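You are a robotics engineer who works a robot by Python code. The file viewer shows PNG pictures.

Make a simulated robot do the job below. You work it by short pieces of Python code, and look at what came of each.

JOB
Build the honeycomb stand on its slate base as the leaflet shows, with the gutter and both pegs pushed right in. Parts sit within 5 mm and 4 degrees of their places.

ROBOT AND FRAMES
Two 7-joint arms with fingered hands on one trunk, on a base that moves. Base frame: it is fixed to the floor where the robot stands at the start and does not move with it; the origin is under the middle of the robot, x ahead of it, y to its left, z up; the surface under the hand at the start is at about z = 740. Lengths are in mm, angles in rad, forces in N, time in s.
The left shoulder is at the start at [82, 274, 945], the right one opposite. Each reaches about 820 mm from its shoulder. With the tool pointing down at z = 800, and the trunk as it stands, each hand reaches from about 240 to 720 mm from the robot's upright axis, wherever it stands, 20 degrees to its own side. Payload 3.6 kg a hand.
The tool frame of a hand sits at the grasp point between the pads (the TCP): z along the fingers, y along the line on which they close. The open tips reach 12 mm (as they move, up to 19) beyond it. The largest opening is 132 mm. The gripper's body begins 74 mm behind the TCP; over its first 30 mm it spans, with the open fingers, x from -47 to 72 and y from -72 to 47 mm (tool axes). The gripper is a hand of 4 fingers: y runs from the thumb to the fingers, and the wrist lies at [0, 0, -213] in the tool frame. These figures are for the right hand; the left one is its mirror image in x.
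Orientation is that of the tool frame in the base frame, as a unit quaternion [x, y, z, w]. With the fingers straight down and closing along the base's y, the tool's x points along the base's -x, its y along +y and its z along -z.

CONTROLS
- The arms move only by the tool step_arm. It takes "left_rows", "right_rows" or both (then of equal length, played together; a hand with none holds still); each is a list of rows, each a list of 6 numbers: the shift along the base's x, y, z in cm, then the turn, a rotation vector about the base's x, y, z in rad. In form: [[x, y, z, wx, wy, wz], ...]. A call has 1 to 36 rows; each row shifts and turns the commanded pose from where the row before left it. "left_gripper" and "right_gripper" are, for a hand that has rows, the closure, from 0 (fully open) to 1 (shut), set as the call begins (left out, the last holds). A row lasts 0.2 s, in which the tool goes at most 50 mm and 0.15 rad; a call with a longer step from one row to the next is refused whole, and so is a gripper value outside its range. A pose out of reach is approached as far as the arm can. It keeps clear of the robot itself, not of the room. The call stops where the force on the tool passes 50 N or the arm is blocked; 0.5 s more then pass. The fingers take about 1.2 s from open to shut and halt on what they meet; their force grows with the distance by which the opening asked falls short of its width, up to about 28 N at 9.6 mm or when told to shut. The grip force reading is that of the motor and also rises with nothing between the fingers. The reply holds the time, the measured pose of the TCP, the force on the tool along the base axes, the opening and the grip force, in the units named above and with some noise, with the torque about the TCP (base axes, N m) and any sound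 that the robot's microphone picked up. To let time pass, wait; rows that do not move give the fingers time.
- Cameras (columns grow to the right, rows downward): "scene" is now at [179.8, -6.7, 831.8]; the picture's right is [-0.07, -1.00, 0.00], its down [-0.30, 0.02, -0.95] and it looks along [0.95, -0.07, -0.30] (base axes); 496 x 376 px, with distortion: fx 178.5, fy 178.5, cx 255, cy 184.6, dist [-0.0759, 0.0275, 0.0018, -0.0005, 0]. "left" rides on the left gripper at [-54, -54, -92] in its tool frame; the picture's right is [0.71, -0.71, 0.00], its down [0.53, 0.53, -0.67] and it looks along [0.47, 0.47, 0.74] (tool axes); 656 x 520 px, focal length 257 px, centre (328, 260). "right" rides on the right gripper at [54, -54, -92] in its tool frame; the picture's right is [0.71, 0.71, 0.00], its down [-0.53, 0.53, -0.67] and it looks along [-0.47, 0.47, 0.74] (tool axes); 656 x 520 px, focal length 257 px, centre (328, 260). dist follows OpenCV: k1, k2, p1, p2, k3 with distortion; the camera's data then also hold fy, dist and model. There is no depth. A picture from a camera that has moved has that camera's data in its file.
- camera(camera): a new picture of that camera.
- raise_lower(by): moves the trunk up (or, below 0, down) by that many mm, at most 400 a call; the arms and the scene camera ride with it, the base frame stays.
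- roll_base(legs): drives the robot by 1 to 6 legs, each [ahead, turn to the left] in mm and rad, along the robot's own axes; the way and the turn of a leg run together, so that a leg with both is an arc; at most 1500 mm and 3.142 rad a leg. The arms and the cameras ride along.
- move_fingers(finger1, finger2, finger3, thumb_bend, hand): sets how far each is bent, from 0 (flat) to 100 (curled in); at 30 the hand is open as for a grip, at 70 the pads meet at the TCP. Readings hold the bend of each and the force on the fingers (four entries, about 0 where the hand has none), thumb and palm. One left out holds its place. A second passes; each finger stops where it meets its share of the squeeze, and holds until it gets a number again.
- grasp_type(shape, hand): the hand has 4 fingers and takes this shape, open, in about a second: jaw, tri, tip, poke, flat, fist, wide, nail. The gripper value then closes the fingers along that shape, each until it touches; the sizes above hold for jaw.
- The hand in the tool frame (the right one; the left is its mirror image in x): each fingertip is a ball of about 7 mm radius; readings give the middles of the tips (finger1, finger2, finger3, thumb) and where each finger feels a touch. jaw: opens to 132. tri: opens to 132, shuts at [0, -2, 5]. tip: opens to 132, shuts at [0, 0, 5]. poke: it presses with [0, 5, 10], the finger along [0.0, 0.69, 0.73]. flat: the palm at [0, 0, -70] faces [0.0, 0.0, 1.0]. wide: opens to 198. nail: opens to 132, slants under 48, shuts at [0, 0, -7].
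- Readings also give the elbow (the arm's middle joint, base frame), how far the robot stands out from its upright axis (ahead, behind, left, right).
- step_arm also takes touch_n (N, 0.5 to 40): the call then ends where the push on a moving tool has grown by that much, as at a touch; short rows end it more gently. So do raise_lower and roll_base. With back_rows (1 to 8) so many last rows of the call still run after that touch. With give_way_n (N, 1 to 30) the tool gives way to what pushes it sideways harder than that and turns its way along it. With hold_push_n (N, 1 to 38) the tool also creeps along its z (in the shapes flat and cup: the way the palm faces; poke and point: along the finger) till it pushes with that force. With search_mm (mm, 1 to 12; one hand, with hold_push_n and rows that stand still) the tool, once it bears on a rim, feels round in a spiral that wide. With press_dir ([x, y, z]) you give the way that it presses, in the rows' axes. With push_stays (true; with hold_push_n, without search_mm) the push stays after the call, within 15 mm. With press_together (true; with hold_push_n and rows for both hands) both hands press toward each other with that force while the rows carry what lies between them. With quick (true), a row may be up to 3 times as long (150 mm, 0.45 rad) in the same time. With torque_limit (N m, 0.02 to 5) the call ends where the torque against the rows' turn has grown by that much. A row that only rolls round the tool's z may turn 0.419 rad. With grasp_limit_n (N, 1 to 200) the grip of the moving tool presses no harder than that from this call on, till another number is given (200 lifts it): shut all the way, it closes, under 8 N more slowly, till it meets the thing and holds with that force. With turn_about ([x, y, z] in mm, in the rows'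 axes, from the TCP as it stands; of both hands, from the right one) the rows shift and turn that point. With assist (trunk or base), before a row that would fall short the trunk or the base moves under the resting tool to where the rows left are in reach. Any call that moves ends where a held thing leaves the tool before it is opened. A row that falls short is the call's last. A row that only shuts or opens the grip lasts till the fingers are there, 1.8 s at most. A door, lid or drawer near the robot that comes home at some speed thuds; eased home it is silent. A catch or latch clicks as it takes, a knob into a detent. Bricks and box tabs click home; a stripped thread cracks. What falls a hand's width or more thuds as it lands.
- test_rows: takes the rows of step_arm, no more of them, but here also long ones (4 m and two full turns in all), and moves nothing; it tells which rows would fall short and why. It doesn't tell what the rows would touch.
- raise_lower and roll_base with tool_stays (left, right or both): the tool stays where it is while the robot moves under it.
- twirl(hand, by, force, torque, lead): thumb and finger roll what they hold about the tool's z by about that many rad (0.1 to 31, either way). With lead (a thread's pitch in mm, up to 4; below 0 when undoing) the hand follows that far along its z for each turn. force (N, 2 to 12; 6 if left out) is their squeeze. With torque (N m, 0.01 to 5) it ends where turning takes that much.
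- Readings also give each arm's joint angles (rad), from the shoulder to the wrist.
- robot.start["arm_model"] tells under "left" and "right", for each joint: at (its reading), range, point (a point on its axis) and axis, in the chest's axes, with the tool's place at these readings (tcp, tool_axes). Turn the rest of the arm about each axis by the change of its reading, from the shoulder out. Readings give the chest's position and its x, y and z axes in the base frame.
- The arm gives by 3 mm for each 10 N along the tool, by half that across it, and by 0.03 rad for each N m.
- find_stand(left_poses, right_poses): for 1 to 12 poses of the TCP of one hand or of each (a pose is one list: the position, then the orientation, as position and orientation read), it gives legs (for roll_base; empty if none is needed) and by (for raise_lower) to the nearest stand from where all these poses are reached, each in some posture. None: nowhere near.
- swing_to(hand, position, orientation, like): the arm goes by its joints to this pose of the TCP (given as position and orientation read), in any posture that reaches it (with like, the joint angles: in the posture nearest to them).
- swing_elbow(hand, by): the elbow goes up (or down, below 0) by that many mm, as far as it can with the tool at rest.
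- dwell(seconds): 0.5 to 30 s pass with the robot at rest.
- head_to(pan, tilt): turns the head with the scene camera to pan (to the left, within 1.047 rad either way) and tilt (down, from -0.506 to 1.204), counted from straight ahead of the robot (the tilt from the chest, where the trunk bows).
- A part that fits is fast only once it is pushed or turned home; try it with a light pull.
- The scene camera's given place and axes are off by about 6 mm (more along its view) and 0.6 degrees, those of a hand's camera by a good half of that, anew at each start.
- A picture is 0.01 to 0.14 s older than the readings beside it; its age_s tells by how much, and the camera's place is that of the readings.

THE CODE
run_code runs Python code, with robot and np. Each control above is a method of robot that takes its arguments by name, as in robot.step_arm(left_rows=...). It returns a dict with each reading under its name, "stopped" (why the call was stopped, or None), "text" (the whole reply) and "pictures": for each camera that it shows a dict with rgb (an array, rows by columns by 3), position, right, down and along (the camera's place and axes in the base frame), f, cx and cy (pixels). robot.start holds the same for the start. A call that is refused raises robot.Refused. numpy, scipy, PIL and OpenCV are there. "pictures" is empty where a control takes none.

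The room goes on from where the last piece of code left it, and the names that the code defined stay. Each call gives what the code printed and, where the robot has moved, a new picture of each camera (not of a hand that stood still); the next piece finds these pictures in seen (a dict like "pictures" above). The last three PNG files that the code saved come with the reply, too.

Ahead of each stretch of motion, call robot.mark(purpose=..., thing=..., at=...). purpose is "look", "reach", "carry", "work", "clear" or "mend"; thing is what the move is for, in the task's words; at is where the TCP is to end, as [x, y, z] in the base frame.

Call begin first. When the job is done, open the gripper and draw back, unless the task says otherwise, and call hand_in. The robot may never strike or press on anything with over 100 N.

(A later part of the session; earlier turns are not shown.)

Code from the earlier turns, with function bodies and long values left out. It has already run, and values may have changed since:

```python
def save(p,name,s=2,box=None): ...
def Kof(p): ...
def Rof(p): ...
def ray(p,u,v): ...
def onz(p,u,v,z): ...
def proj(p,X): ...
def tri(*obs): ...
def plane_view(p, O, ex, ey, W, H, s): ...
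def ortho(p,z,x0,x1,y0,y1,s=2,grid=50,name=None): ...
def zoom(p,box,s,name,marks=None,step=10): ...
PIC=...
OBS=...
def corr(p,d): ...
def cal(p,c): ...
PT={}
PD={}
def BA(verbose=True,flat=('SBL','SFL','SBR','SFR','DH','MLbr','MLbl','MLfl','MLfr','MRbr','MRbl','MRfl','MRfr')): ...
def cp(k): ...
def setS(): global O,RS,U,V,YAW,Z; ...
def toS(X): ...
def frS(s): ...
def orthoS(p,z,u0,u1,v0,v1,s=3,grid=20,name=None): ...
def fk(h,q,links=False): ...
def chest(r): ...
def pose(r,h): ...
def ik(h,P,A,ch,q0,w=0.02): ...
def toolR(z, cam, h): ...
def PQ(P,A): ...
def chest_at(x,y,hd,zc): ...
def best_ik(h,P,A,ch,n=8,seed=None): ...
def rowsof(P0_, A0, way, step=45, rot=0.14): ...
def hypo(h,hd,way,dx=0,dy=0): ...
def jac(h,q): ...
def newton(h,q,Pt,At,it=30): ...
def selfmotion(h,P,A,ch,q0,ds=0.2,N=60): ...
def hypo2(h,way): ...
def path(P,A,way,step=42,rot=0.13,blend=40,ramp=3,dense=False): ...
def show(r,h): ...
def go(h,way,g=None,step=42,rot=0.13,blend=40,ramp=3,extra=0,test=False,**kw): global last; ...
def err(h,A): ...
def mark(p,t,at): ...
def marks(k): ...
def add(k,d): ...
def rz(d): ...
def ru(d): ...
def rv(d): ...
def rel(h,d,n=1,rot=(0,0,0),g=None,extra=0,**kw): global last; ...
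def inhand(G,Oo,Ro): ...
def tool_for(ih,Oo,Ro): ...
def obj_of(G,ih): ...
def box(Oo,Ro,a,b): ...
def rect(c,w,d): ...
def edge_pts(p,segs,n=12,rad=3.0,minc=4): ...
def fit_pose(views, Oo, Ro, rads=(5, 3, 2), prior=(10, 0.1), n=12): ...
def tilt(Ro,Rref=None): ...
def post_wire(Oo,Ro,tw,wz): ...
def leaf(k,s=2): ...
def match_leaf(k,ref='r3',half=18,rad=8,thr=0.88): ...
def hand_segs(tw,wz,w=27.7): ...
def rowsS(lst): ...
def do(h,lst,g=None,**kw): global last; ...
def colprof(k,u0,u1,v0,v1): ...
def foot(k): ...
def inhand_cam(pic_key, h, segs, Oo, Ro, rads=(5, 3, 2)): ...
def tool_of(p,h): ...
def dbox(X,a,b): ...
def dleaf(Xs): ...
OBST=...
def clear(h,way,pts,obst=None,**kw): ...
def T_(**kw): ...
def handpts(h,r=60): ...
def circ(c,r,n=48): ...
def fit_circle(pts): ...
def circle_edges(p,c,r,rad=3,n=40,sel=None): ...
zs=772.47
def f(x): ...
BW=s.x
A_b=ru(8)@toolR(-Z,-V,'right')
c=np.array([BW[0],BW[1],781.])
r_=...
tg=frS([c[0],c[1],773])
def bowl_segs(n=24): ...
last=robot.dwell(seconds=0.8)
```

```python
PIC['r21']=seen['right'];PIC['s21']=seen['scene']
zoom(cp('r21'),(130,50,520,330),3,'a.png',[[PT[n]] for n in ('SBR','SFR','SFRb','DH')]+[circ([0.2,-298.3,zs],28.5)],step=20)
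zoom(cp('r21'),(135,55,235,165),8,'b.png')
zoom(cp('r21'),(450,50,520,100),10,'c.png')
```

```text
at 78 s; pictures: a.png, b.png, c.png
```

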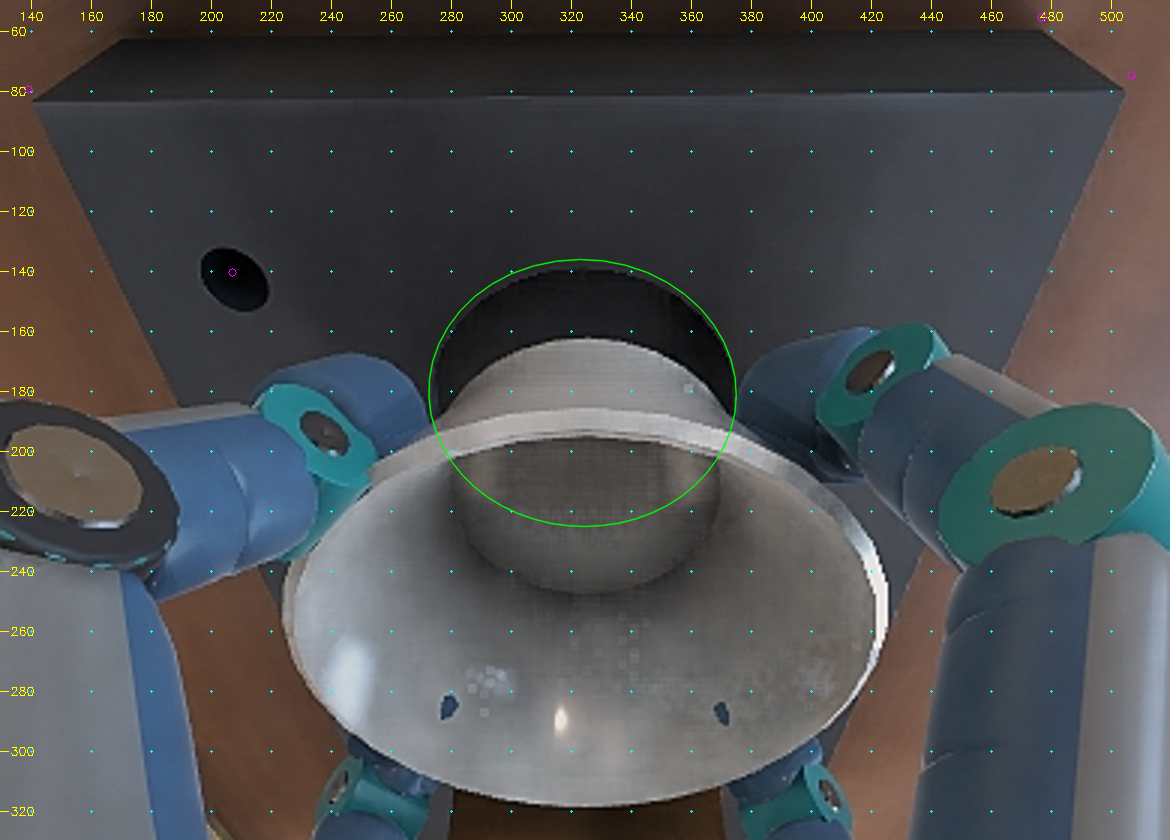

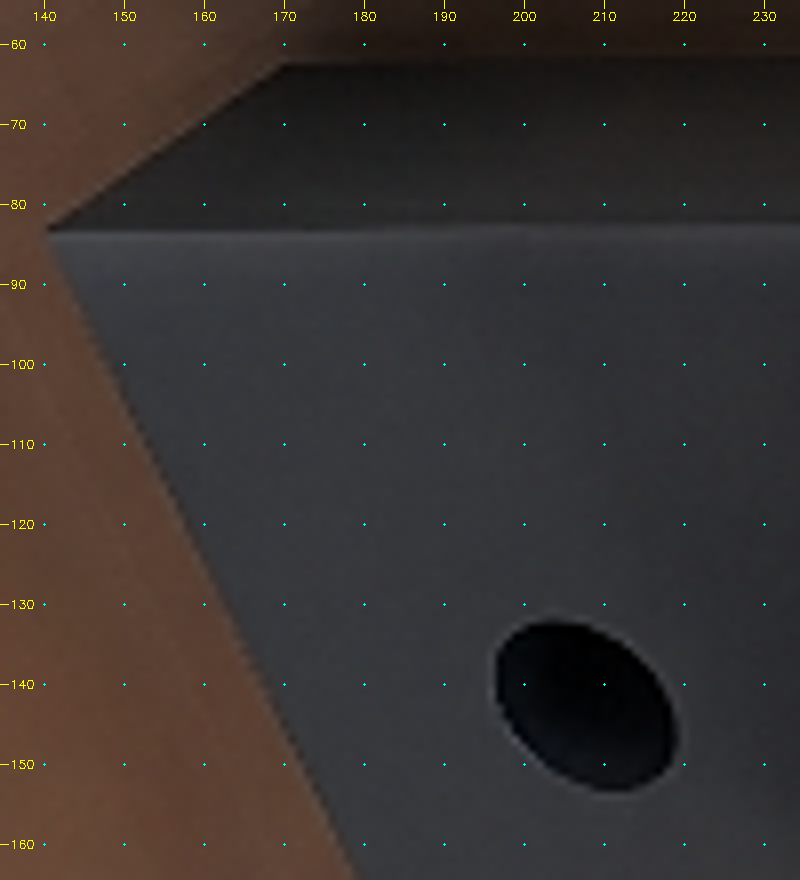

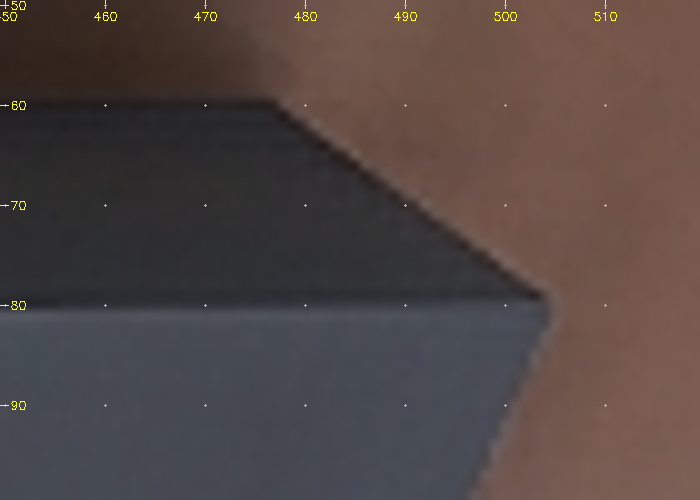

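```python
add('r21',{'SBR':(140,83.4),'SFR':(505,79.6),'SFRb':(477,59.5),'DH':(207.7,143)})
for k in ('l15','r14','r11','s11','s17','l14'): print(k,match_leaf(k))
BA(False); setS(); print(np.degrees(YAW),O); zs=PT['DH'][2]
for n in PT:
    if n[0] in 'MSDpd': print(n,toS(PT[n]),np.round(proj(cp('r21'),PT[n])[0]-OBS[n]['r21'],1) if 'r21' in OBS[n] else '')
print({k:np.round(np.r_[v[:3],np.degrees(v[3:])],2) for k,v in PD.items() if k in('r21','l15','l14','r14','r11','s11','s17')})
for k in ('r1','s17'):
    c=np.array([0,-298,zs]);r_=28.5
    for it in range(2):
        q=circle_edges(cp(k),c,r_,2); X=np.array([toS(onz(cp(k),*x,zs)) for x in q]); cc,r_=fit_circle(X); c[:2]=cc
    print(k,c,r_)
REC=c.copy()
Ob,Rb=fit_pose([(cp('r21'),bowl_segs())],frS([0,-298,789]),RS,rads=(8,4,2),n=3,prior=(10,0.05)); print(toS(Ob),tilt(Rb),toS(Ob+Rb[:,2]*40))
zoom(cp('r21'),(200,120,450,330),5,'a.png',[circ(REC,28.5),np.array([s_[0] for s_ in bowl_segs()])@Rb.T+Ob,circ(toS(Ob),25.5)],step=20)
zoom(cp('s21'),(290,195,390,290),10,'b.png',[circ(REC,28.5),np.array([s_[0] for s_ in bowl_segs()])@Rb.T+Ob,circ(toS(Ob),25.5)])
```

```text
l15 12
r14 28
r11 28
s11 27
s17 15
l14 13
{'s': (array([-0.2,  7.1,  2.2]), array([-0.22,  0.16,  0.29])), 'l': (array([-1.5, -5. ,  3.8]), array([-0.34, -0.05,  0.05])), 'r': (array([ 1.7, -2.8,  3.3]), array([-0.11,  0.01,  0.06]))} 111.51184420998413
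-8.602506122512318 [399.16 328.68   0.  ]
SBL [ 74.36  49.57 772.25] 
SFL [-74.47  48.6  772.23] 
SBR [  74.83 -350.42  772.24] [ 0.1 -0. ]
SFR [ -74.94 -350.7   772.23] [ 0.2 -0.1]
SFRb [ -75.03 -350.63  740.91] [-0.3 -0.1]
DH [  56.07 -325.47  772.26] [0.  0.1]
MLbr [ 20.16  -8.74 772.23] 
MLbl [ 19.83   8.89 772.25] 
MLfl [-20.04   8.79 772.26] 
MLfr [-19.94  -8.94 772.25] 
MRbr [  15.57 -238.92  772.25] 
MRbl [  14.89 -220.96  772.27] 
MRfl [ -15.21 -221.47  772.24] 
MRfr [ -14.57 -239.96  772.24] 
peg2top [  14.28 -414.79  829.31] 
peg1top [ -46.45 -414.34  829.98] 
peg2hole [  14.19 -414.77  776.46] 
peg1hole [ -45.74 -414.53  776.3 ] 
diptop [  74.2  -415.09  878.11] 
diphole [  74.79 -414.97  776.69] 
{'l14': array([-0.11, -0.24, -0.  ,  0.03, -0.05, -0.01]), 'l15': array([ 0.02,  0.11,  0.24, -0.11,  0.04, -0.01]), 'r11': array([ 0.02, -0.15,  0.22,  0.05, -0.02,  0.12]), 'r14': array([-0.22, -0.42,  0.21,  0.04, -0.05,  0.02]), 'r21': array([ 0.04, -0.55, -0.15,  0.03,  0.03, -0.05]), 's11': array([ 0.28,  0.17,  0.3 , -0.04,  0.02,  0.03]), 's17': array([ 0.05,  0.23,  0.1 , -0.03, -0.01,  0.05])}
r1 [   0.07 -298.28  772.26] 28.568725513299473
s17 [  -0.27 -299.11  772.26] 28.372917444519828
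  resid {0: (-0.04, 3), 1: (0.4, 3), 2: (0.24, 3), 3: (0.0, 3), 4: (-0.33, 3), 5: (-0.39, 3), 6: (-0.31, 3), 7: (-0.21, 3), 8: (0.04, 3), 9: (0.63, 3), 10: (0.49, 3), 11: (-0.02, 3), 12: (-1.21, 3), 13: (0.87, 3), 14: (0.04, 3), 15: (-0.81, 3), 16: (0.09, 3), 17: (0.08, 3), 18: (0.22, 3), 19: (0.63, 3), 20: (-1.26, 3), 21: (-0.06, 3), 22: (-0.36, 2), 23: (-1.17, 3)}
[  -0.72 -297.34  790.84] [-0.22 -0.39  1.53] [  -1.   -297.19  830.84]
at 78 s; pictures: a.png, b.png
```

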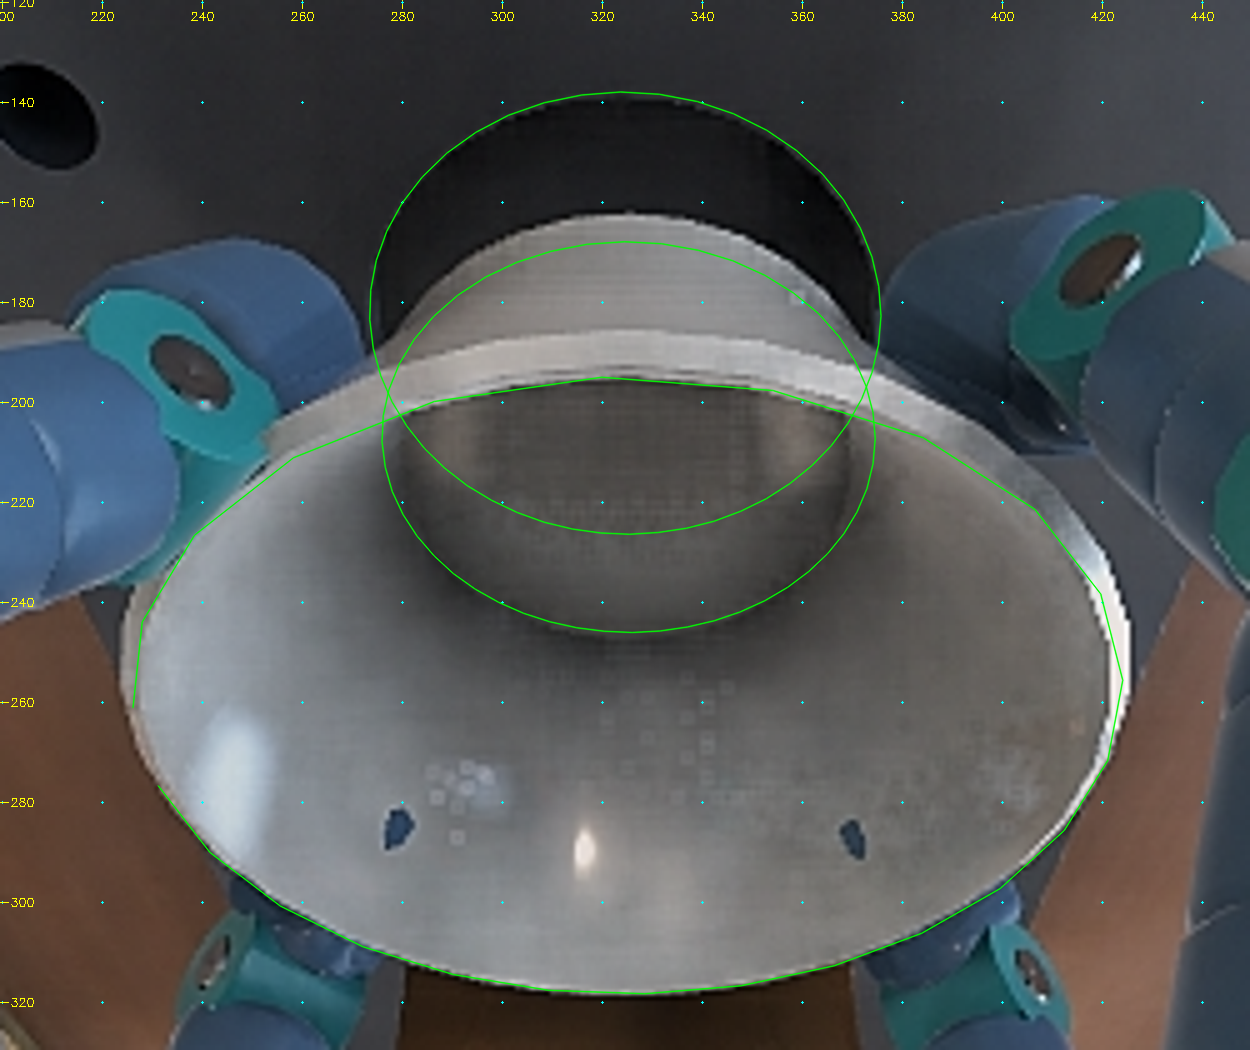

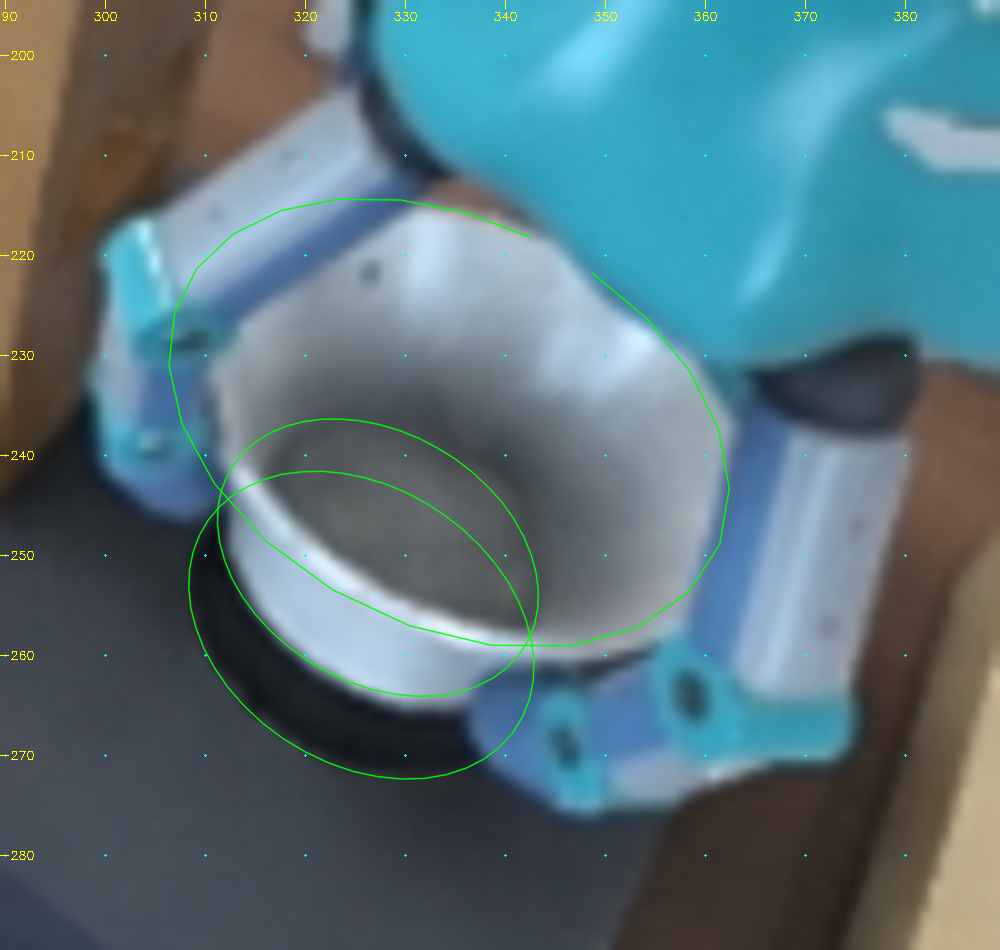

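```python
do('right',[([0.9,0.2,-12],3),([0,0,-16],7)],touch_n=4)
```

```text
t 81.1 stopped: stopped in row 10 (right hand): the force on the tool changed by as much as was asked; the commanded pose now lies on the row's line, as far along as the tool got | S [   1.66 -299.51  796.  ] F [0.27 0.24 0.8 ] T [-0.03 -0.05  0.01] w 62.5 gf 10.1
  q [1.412, 0.14, -1.628, 1.496, 1.351, -1.093, -0.695] elbowS [  -7. -600. 1109.] ff [8.9, 9.4, 7.9, 0.0, 8.0, 0.0]
  > right_touch: [[34.0, 0.4, 4.1], [0.1, 34.9, 3.6], [-32.6, -0.3, 2.8], [-0.2, -33.2, 3.8]]
at 81 s; pictures: scene, right
```

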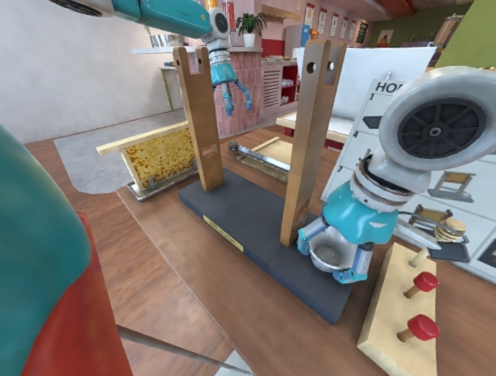

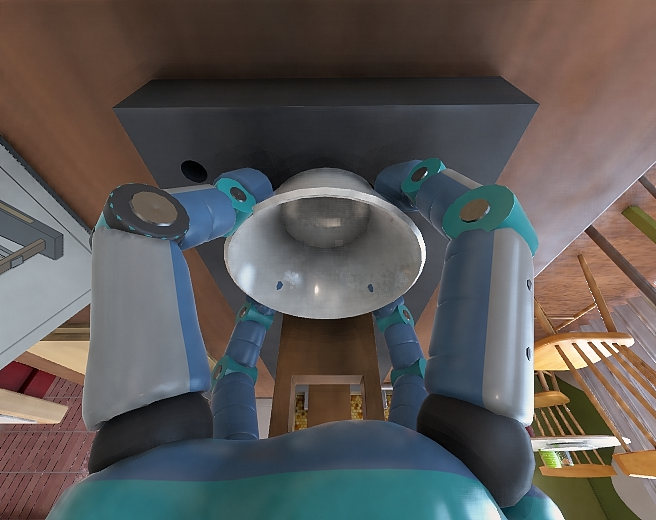

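```python
mark('clear','the bowl',frS([-100,-480,960]))
do('right',[([0,0,0],1)],g=0.3)
P,A=pose(last,'right')
way=[(P+Z*50-V*1,A),(frS([-20,-340,915]),A),(frS([-100,-480,960]),rz(-12)@A)]
print(clear('right',way,handpts('right',53),step=35,blend=25))
if last['right_gripper_width']>86: go('right',way,step=35,blend=25)
```

```text
t 82.5 stopped: None | S [   2.83 -298.52  795.5 ] F [-0.25 -0.34  0.1 ] T [ 0.   -0.02  0.  ] w 90.6 gf 0.0
  q [1.41, 0.136, -1.628, 1.491, 1.349, -1.091, -0.696] elbowS [  -8. -599. 1110.] ff [0.0, 0.0, 0.0, 0.0, 0.1, 0.0]
{'postR': 13, 'gutter': 158, 'frame': 398, 'slate': 39, 'rack': 190, 'postL': 239, 'pegs': 47, 'dipper': 33, 'leaf': 133}
t 85.3 stopped: None | S [-100.54 -480.33  959.7 ] F [0.65 0.4  0.  ] T [-0.03 -0.    0.02] w 91.0 gf 0.1
  q [1.571, 0.812, -1.424, 2.512, 1.454, -1.286, -0.133] elbowS [ -20. -780. 1222.] ff [0.1, 0.0, 0.0, 0.1, 0.0, 0.1]
at 85 s; pictures: scene, right
```

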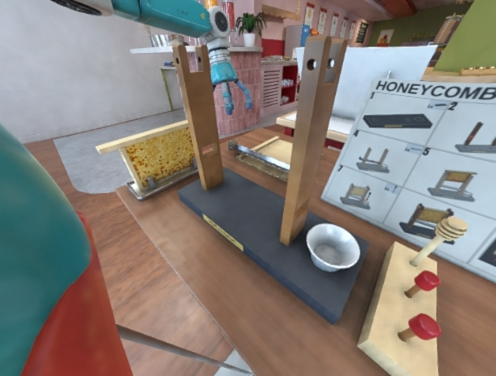

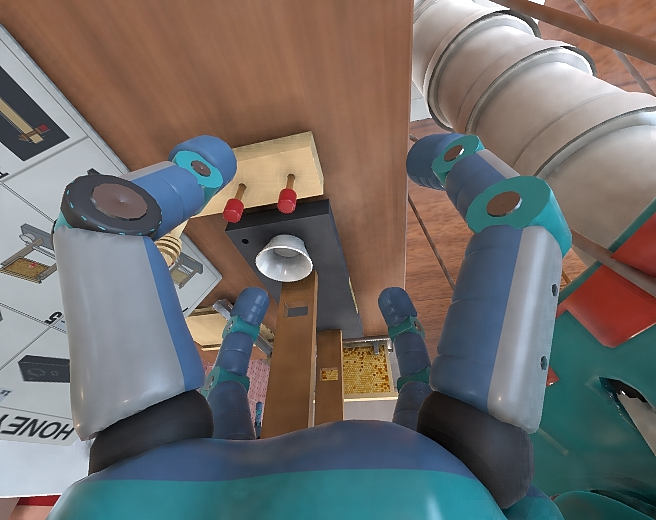

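```python
PIC['r22']=seen['right'];PIC['s22']=seen['scene']
zoom(cp('l17'),(280,95,380,200),10,'a.png')
zoom(cp('l17'),(290,240,370,310),12,'b.png')
MR=np.mean([toS(PT[n]) for n in ('MRbr','MRbl','MRfl','MRfr')],0); print(MR)
zoom(cp('r22'),(260,265,360,430),7,'c.png',post_wire(frS([0,-230.3,749.8]),RS,29.5,93.7)+post_wire(frS([0,0,749.8]),RS,39.5,121.3))
```

```text
[   0.17 -230.33  772.25]
at 85 s; pictures: a.png, b.png, c.png
```

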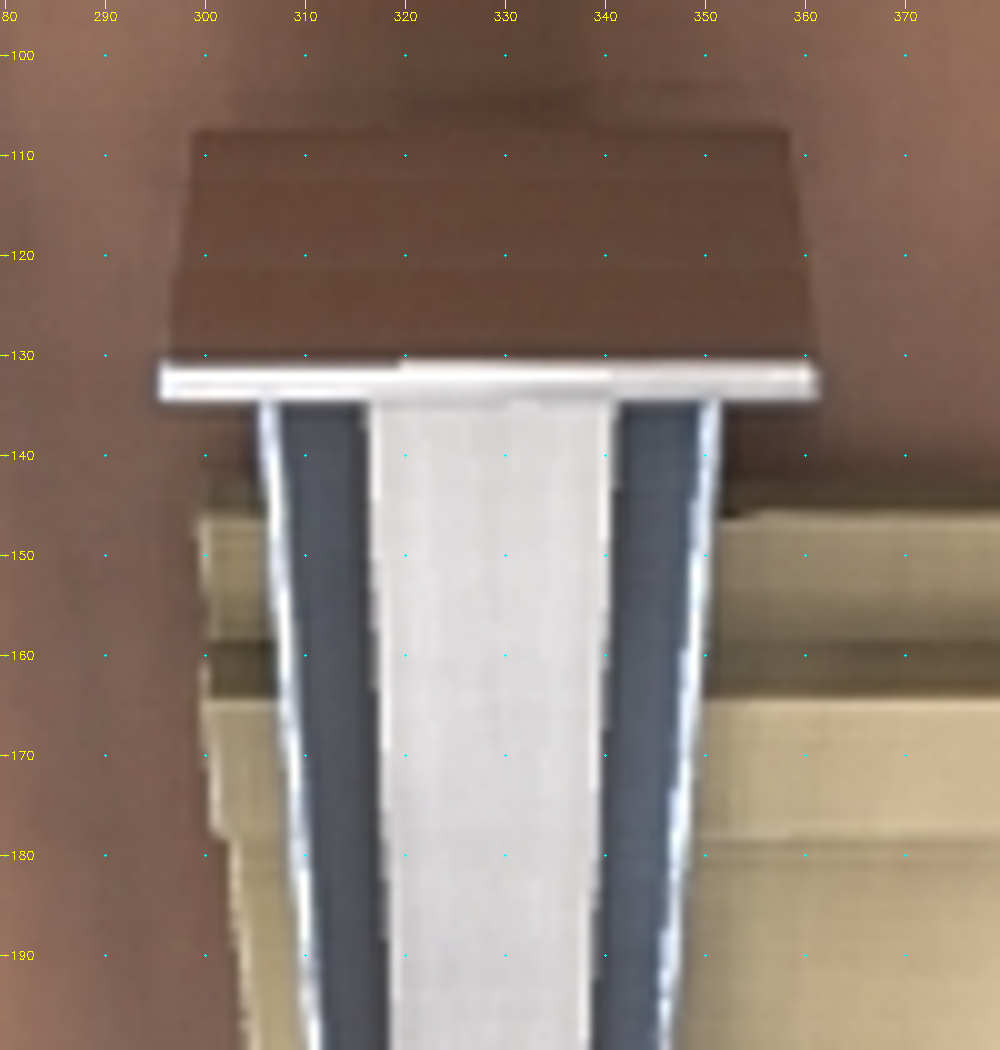

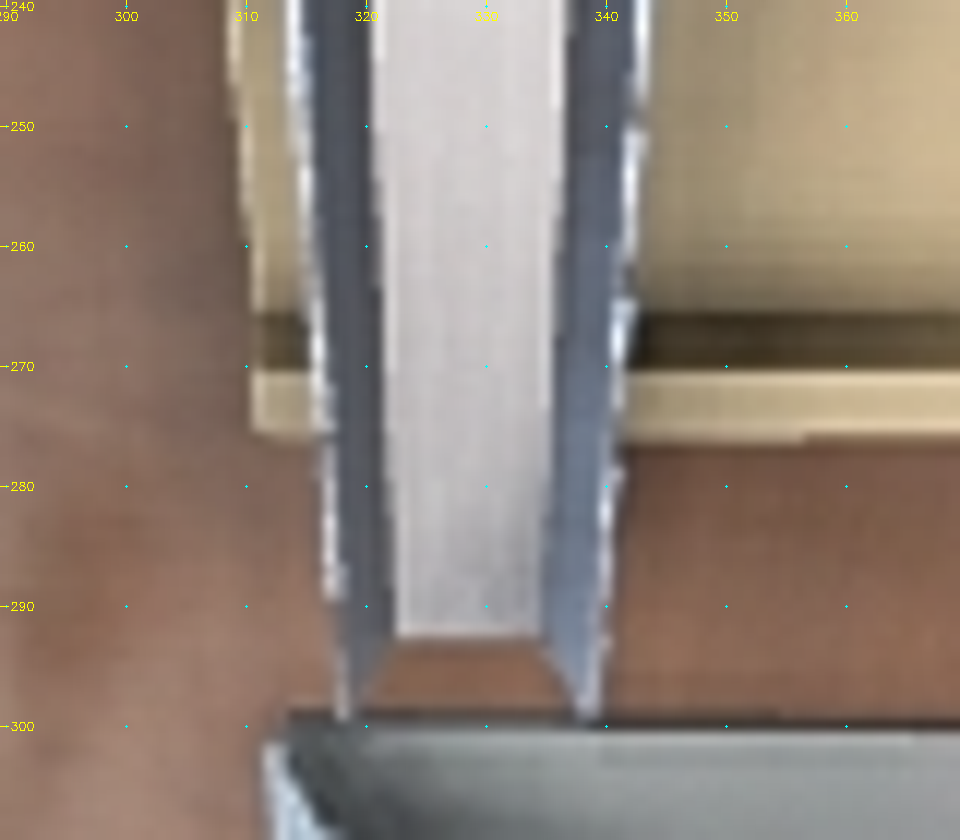

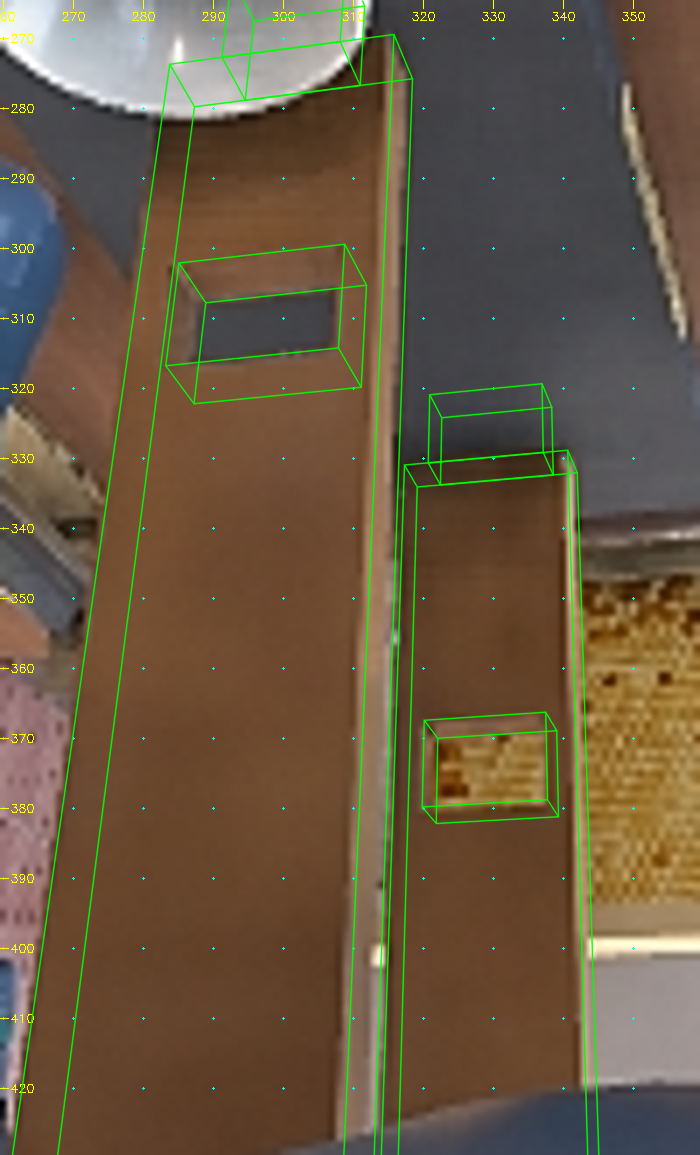

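```python
print('plate top far',T_(l3=(378.3,304.3),l11=(444.3,290.4),r14=(445.3,260),l17=(361.5,134.5)))
print('plate top near',T_(r14=(458.5,252.3),s3=(197,145),l17=(295.5,134.5)))
print('plate bot far',T_(l3=(375.2,285.3),l11=(436.3,271.8),l17=(358.4,109.5)))
print('tip floor near',T_(r14=(396.8,191.5),r0=(383,236.3),r1=(369.2,179.6),r3=(422,199.6),l17=(322.5,292.5)))
print('tip floor far',T_(r14=(390.3,196.6),r0=(373.5,241.3),r1=(362,184.3),r3=(416.6,205.3),l17=(334.5,292.5)))
print('tip rim far',T_(r14=(389.5,200.5),r0=(371.7,247.7),s3=(280.3,168.5),l17=(338.7,299.5)))
print('tip rim near',T_(r14=(399.5,191.8),r0=(387,238.8),s3=(276.3,174.7),l17=(318,299.5)))
def ridge(k,v,u0,u1):
    a=PIC[k]['rgb'][v-1:v+2,u0:u1].astype(float).mean((0,2)); i=a.argmax(); w=np.clip(a[max(0,i-2):i+3]-0.7*a[i],0,None); return u0+(w*np.arange(max(0,i-2),i+3)[:len(w)]).sum()/w.sum()
# rim heights from the crossing of the rim lines seen from u=280, u=367 and from above
for k,rows in (('l3',(20,100,240,275)),('l11',(20,100,255,268)),('l4',(10,60,120,160))):
    for side,u in (('far',210.5),('near',176.5)):
        out=[]
        for v in rows:
            L=proj(cp(k),frS([[u,t,773] for t in np.linspace(-160,130,200)])); 
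            if not L[:,1].min()<v<L[:,1].max(): continue
            c_=np.interp(v,L[:,1],L[:,0]); 
            if c_>648: continue
            x=ridge(k,v,int(c_-3 if k!='l4' else c_-7),int(c_+4 if k!='l4' else c_+8)); out.append([np.round(toS(onz(cp(k),x,v,z))[:2],1).tolist() for z in (770,775)])
        print(k,side,out)
for v in (138,170,200,250,285):
    L=[np.interp(v,*proj(cp('l17'),frS([[u,t,773] for t in np.linspace(130,-160,200)])).T[::-1]) for u in (176.5,210.5)]
    print(v,[np.round(toS(onz(cp('l17'),ridge('l17',v,int(c_-3),int(c_+4)),v,773))[:2],1) for c_ in L])
```

```text
plate top far (array([215.5, 134.2, 789.8]), [[-0.1, -0.6], [-0.1, -0.3], [0.4, 0.2], [0.4, 0.3]])
plate top near (array([169.6, 134. , 790.3]), [[0.3, 0.2], [0.0, 0.3], [1.1, 0.8]])
plate bot far (array([214.9, 135.4, 755.2]), [[-0.2, -0.3], [-0.1, 0.4], [-0.5, 0.2]])
tip floor near (array([ 183.9, -160.9,  755.9]), [[0.1, 0.3], [0.1, -0.2], [-0.0, -0.2], [0.2, -0.2], [0.6, 0.1]])
tip floor far (array([ 205.5, -160.9,  756. ]), [[0.3, 0.4], [0.1, -0.1], [0.3, -0.5], [-0.1, -0.3], [1.1, 0.2]])
tip rim far (array([ 211.7, -160.7,  770.5]), [[0.3, 0.6], [0.1, -0.4], [0.0, 0.7], [0.8, 0.8]])
tip rim near (array([ 177.1, -163.1,  770.2]), [[-0.0, 0.3], [-0.0, -0.7], [-0.7, 0.6], [1.0, 1.2]])
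l3 far [[[211.4, -142.0], [212.9, -141.9]], [[210.9, -96.0], [212.4, -96.9]], [[207.2, 42.7], [208.8, 38.9]], [[210.3, 100.0], [211.8, 94.9]]]
l3 near [[[176.7, -142.0], [179.0, -141.9]], [[176.5, -96.0], [178.7, -96.9]], [[175.7, 42.7], [178.0, 38.9]], [[175.4, 100.0], [177.7, 94.9]]]
l11 far [[[210.3, -126.7], [213.5, -126.6]], [[210.6, -78.7], [213.8, -79.6]], [[209.2, 90.1], [212.4, 85.7]], [[210.3, 112.9], [213.5, 108.0]]]
l11 near [[[176.6, -126.6], [180.5, -126.5]], [[176.5, -78.6], [180.4, -79.5]], [[175.7, 90.1], [179.7, 85.8]], [[175.9, 112.9], [179.8, 108.1]]]
l4 far [[[207.9, -129.9], [211.8, -129.7]], [[207.2, -119.8], [211.2, -120.2]], [[210.4, -104.6], [214.2, -105.8]], [[210.4, -91.7], [214.2, -93.7]]]
l4 near [[[175.4, -91.7], [181.1, -93.6]]]
138 [array([174.9, 122.4]), array([209.1, 122.5])]
170 [array([175.2,  93.7]), array([209.1,  93.8])]
200 [array([175.2,  59.9]), array([209.4,  60. ])]
250 [array([174.8, -19.7]), array([210.2, -19.5])]
285 [array([ 175.8, -105.3]), array([ 210.1, -105.1])]
at 85 s; pictures: none, as the robot has not moved
```

```python
A_g=rz(0.2)@ru(-9.5)@toolR(-Z,V,'left')
tg=frS([192.3,130.9,767.8])
way=[(frS([192.3,131,830]),A_g),(tg,A_g)]
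print(clear('left',way,handpts('left',48),step=28,blend=20))
mark('reach','the gutter',tg)
go('left',way,g=0.42,step=28,blend=20,extra=1,grasp_limit_n=20); print(err('left',A_g),last['left_fingertips'])
PIC['l23']=robot.camera(camera='left')['pictures']['left']
# gutter frame: x across, y toward the tail, z up; origin on the plate's front face at the bottom middle
def gut_wire(Og,Rg):
    L=295.3; w=[np.array([[x,0,z],[x,-L,z]],float) for x,z in ((17.2,14.7),(-17.2,14.7),(10,1.2),(-10,1.2))]
    w+=[np.array([[17.2,-L,14.7],[10.8,-L,0],[-10.8,-L,0],[-17.2,-L,14.7]],float)]
    return [x@Rg.T+Og for x in w]+box(Og,Rg,(-22.8,0,0),(22.8,2.7,35))
Og,Rg=frS([192.4,134.3,755.4]),rz(0.2)@RS
zoom(cp('l23'),(200,120,460,440),4,'a.png',gut_wire(Og,Rg),step=20)
```

```text
{'postR': 328, 'gutter': 2, 'frame': 30, 'slate': 80, 'rack': 20, 'postL': 139, 'pegs': 502, 'dipper': 487, 'leaf': 301}
t 87.2 stopped: None | S [191.3 131.  766.6] F [ 0.94 -0.87 -0.2 ] T [0.01 0.04 0.02] w 76.9 gf 0.1
  q [0.932, 0.969, -1.143, 0.693, -1.396, 1.225, 0.618] elbowS [ -74.  108. 1082.] ff [0.0, 0.0, 0.0, 0.0, 0.1, 0.0]
[0.03 0.24 0.1 ] [[-45.3, 0.8, 5.3], [-0.7, 45.0, 5.9], [44.8, -0.1, 5.5], [0.6, -45.6, 5.2]]
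at 87 s; pictures: scene, left, a.png
```

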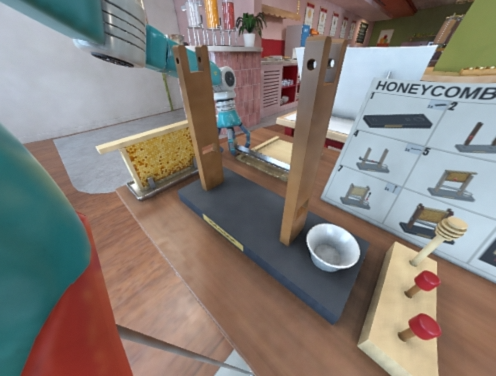

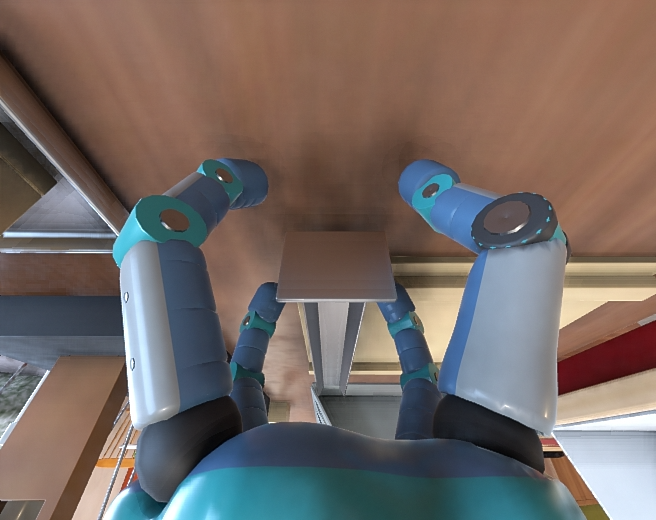

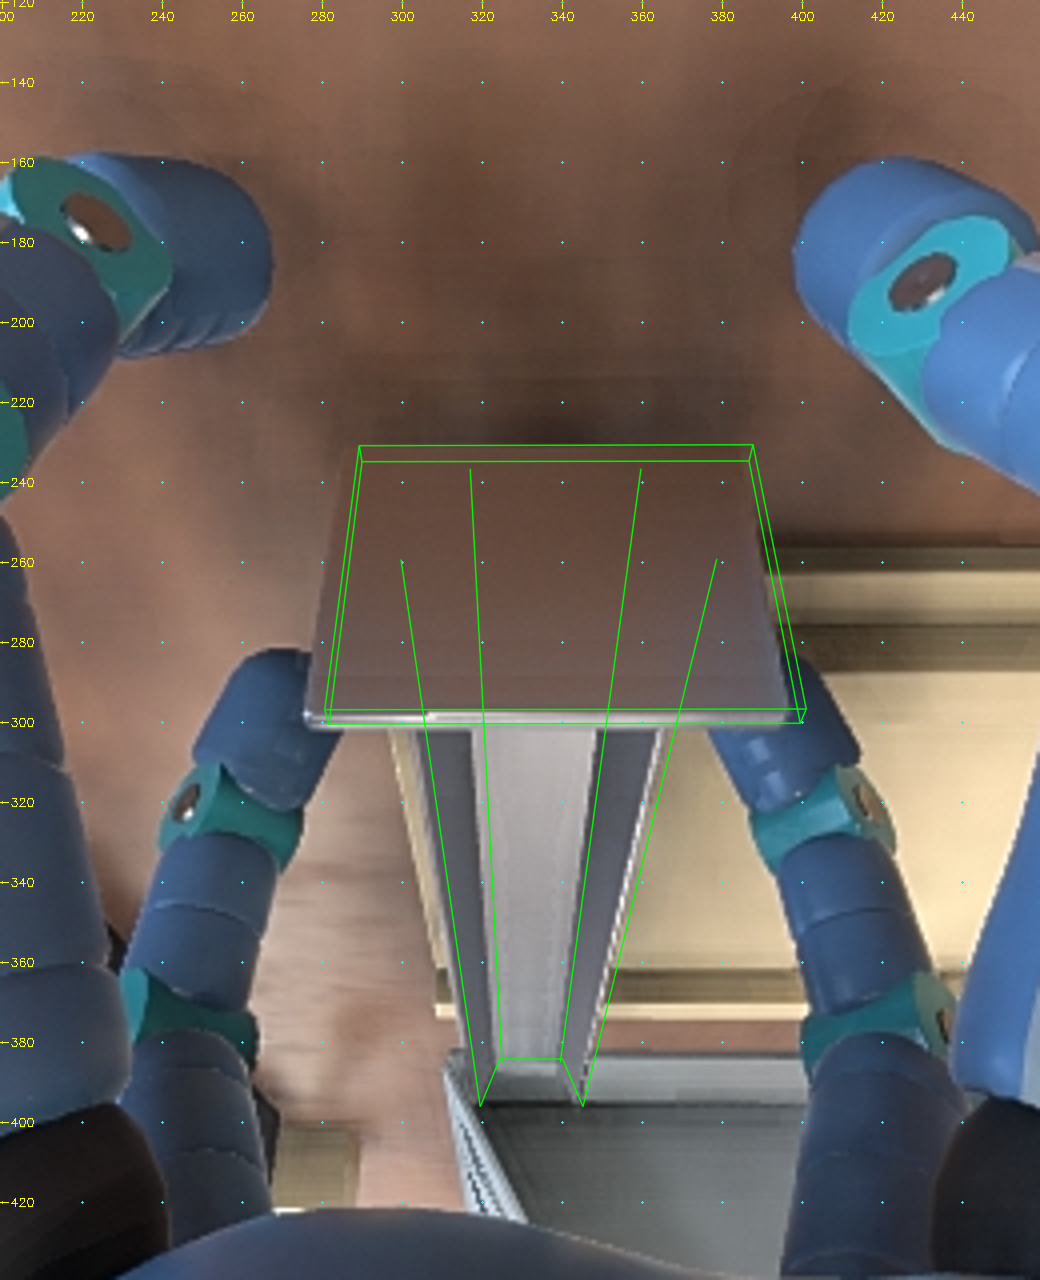

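```python
do('left',[([0.6,0,0.9],1)])
last=robot.move_fingers(hand='left',finger1=63.5,thumb_bend=63.5,finger2=70,finger3=70)
show(last,'left'); print(last['left_fingertips'],last['left_bend'])
PIC['l24']=robot.camera(camera='left')['pictures']['left']
zoom(cp('l24'),(200,120,460,440),4,'a.png',gut_wire(Og-U*1.2,Rg),step=20)
```

```text
t 87.6 stopped: None | S [191.04 131.37 768.3 ] F [-0.34 -0.46  0.6 ] T [0.03 0.01 0.01] w 76.9 gf 0.0
  q [0.934, 0.967, -1.143, 0.689, -1.396, 1.227, 0.618] elbowS [ -73.  107. 1084.] ff [0.1, 0.1, 0.0, 0.1, 0.1, 0.0]
t 88.9 stopped: None | S [191.17 131.19 768.3 ] F [ 0.44 -0.24 -0.6 ] T [ 0.04 -0.04 -0.01] w 13.8 gf 1.5
  q [0.934, 0.967, -1.143, 0.689, -1.396, 1.227, 0.618] elbowS [ -73.  107. 1084.] ff [0.1, 1.0, 0.9, 0.0, 0.8, 0.1]
  > left_touch: [-, [5.0, 27.6, 2.8], [28.6, 3.6, 2.7], [3.7, -15.5, 6.8]]
[[-22.1, -0.1, 5.5], [0.3, 29.6, 9.7], [30.0, 0.2, 9.5], [0.0, -19.0, 6.5]] [60.0, 55.0, 54.0, 63.0]
at 89 s; pictures: scene, left, a.png
```

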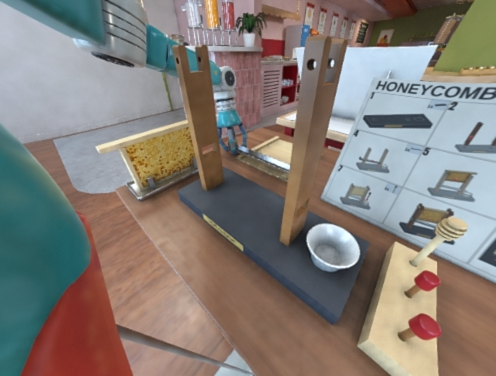

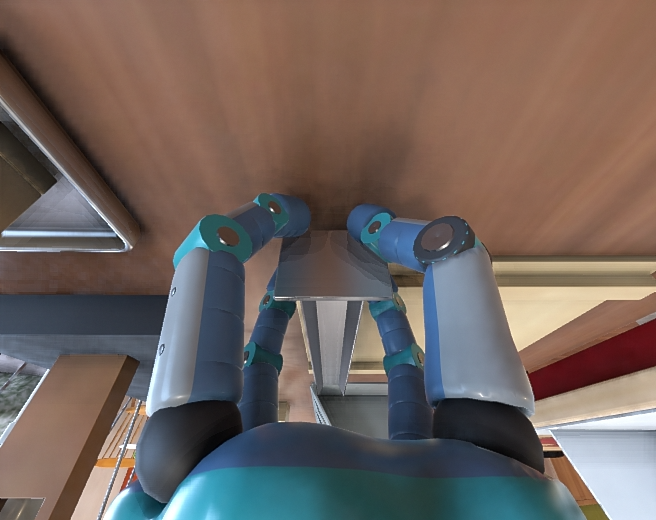

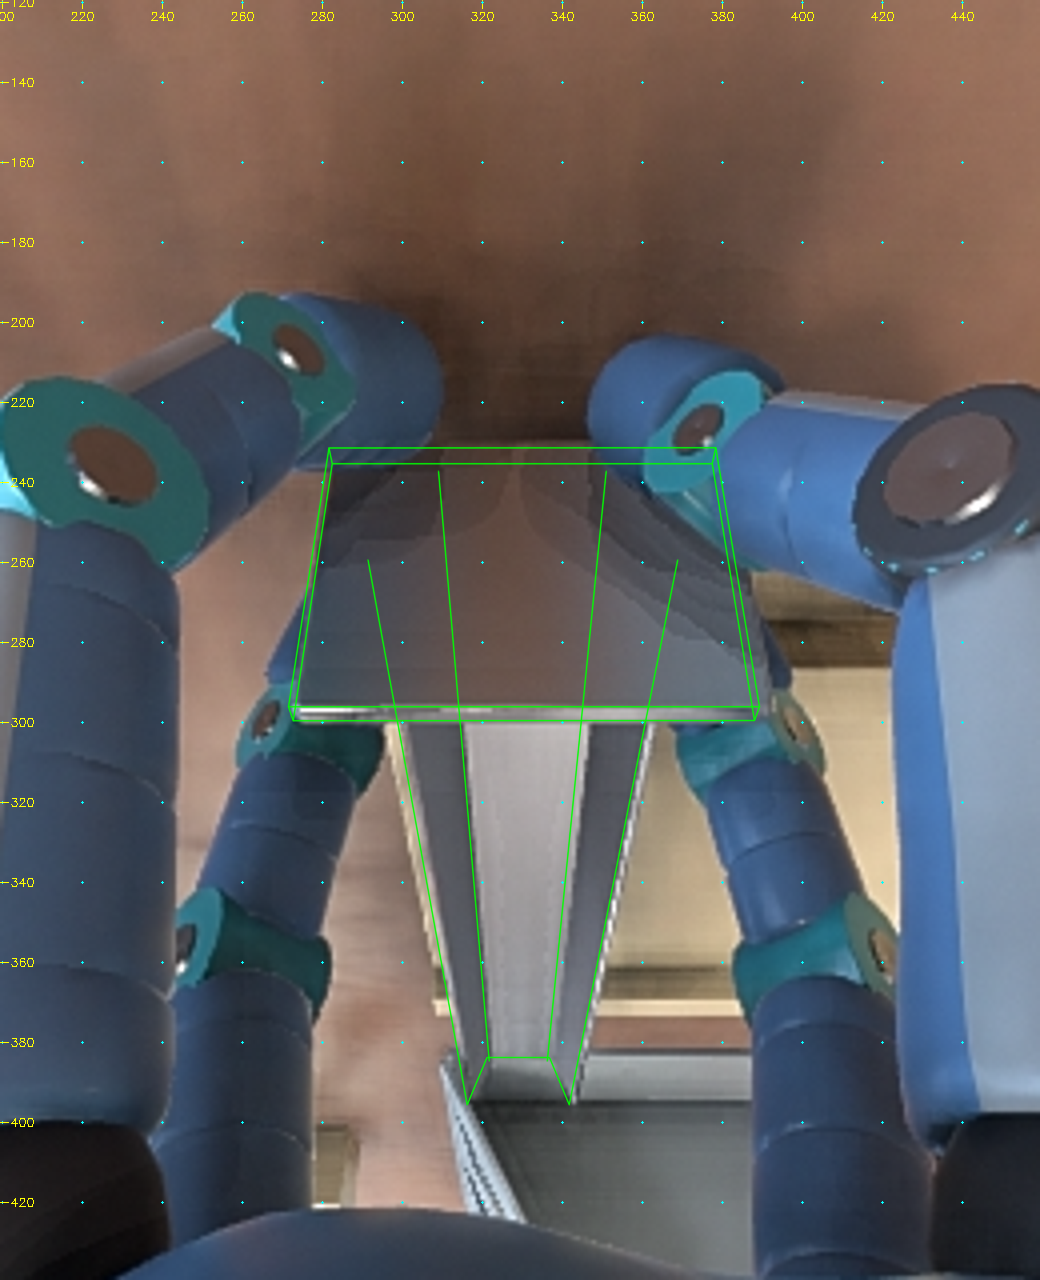

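```python
last=robot.dwell(seconds=1.0)
show(last,'left'); print(last['left_fingertips'],last['left_bend'],last['left_shape'])
PIC['l24']=robot.camera(camera='left')['pictures']['left']
zoom(cp('l24'),(200,120,460,440),4,'a.png',gut_wire(Og-U*0.6,Rg),step=20)
```

```text
t 89.9 stopped: None | S [191.16 131.28 768.  ] F [-0.52  0.12 -0.4 ] T [0.01 0.   0.  ] w 10.5 gf 4.9
  q [0.934, 0.967, -1.143, 0.689, -1.398, 1.227, 0.618] elbowS [ -73.  107. 1084.] ff [0.8, 4.1, 3.6, 0.1, 1.4, 0.0]
  > left_touch: [[-13.7, 3.8, 6.6], [3.2, 27.5, 2.5], [29.2, 2.7, 1.0], [4.4, -14.7, 4.6]]
[[-18.0, -0.3, 5.2], [0.0, 25.6, 9.6], [26.6, -0.2, 10.9], [0.3, -18.0, 3.9]] [63.0, 56.0, 56.0, 62.0] fingers
at 90 s; pictures: scene, left, a.png
```

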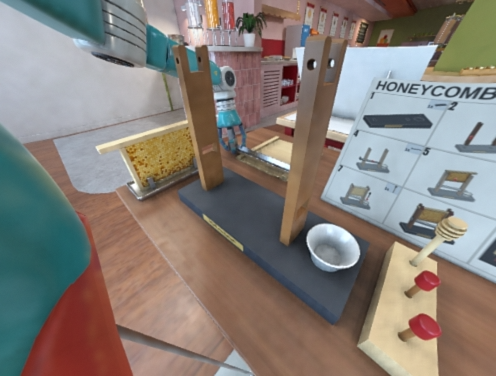

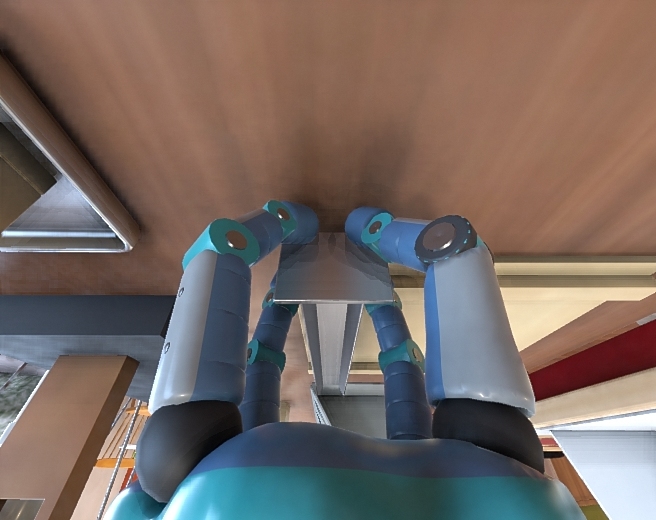

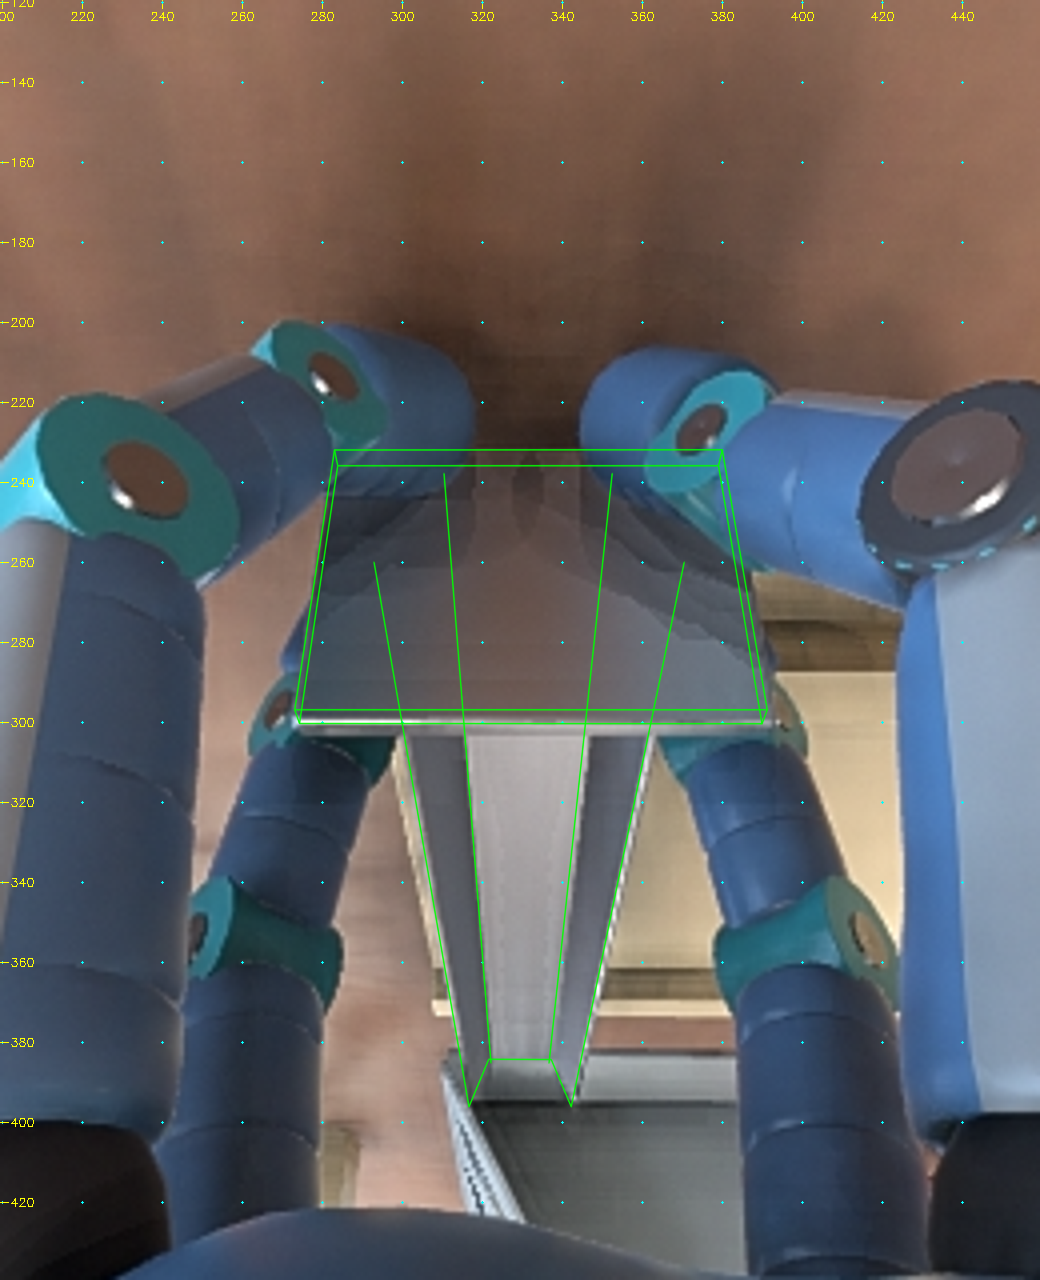

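```python
do('left',[([0,0,0],6)],g=1.0,grasp_limit_n=20)
print(last['left_fingertips'],last['left_bend'],last['left_shape'])
PIC['l25']=robot.camera(camera='left')['pictures']['left']
zoom(cp('l25'),(200,120,460,440),4,'a.png',gut_wire(Og-U*0.6,Rg),step=20)
```

```text
t 91.4 stopped: None | S [191.07 131.17 768.1 ] F [-0.41  0.04 -0.4 ] T [0.03 0.01 0.  ] w 18.6 gf 19.3
  q [0.934, 0.967, -1.143, 0.688, -1.396, 1.227, 0.616] elbowS [ -74.  107. 1082.] ff [0.0, 26.4, 24.7, 0.0, 0.0, 0.1]
  > left_touch: [-, [3.7, 27.5, -19.4], [28.8, 3.8, -21.3], -]
[[-3.4, 0.1, -2.9], [-1.3, 9.3, 2.3], [6.9, 0.7, 2.2], [-0.3, -7.1, -1.0]] [74.0, 70.0, 71.0, 65.0] jaw
at 92 s; pictures: scene, left, a.png
```

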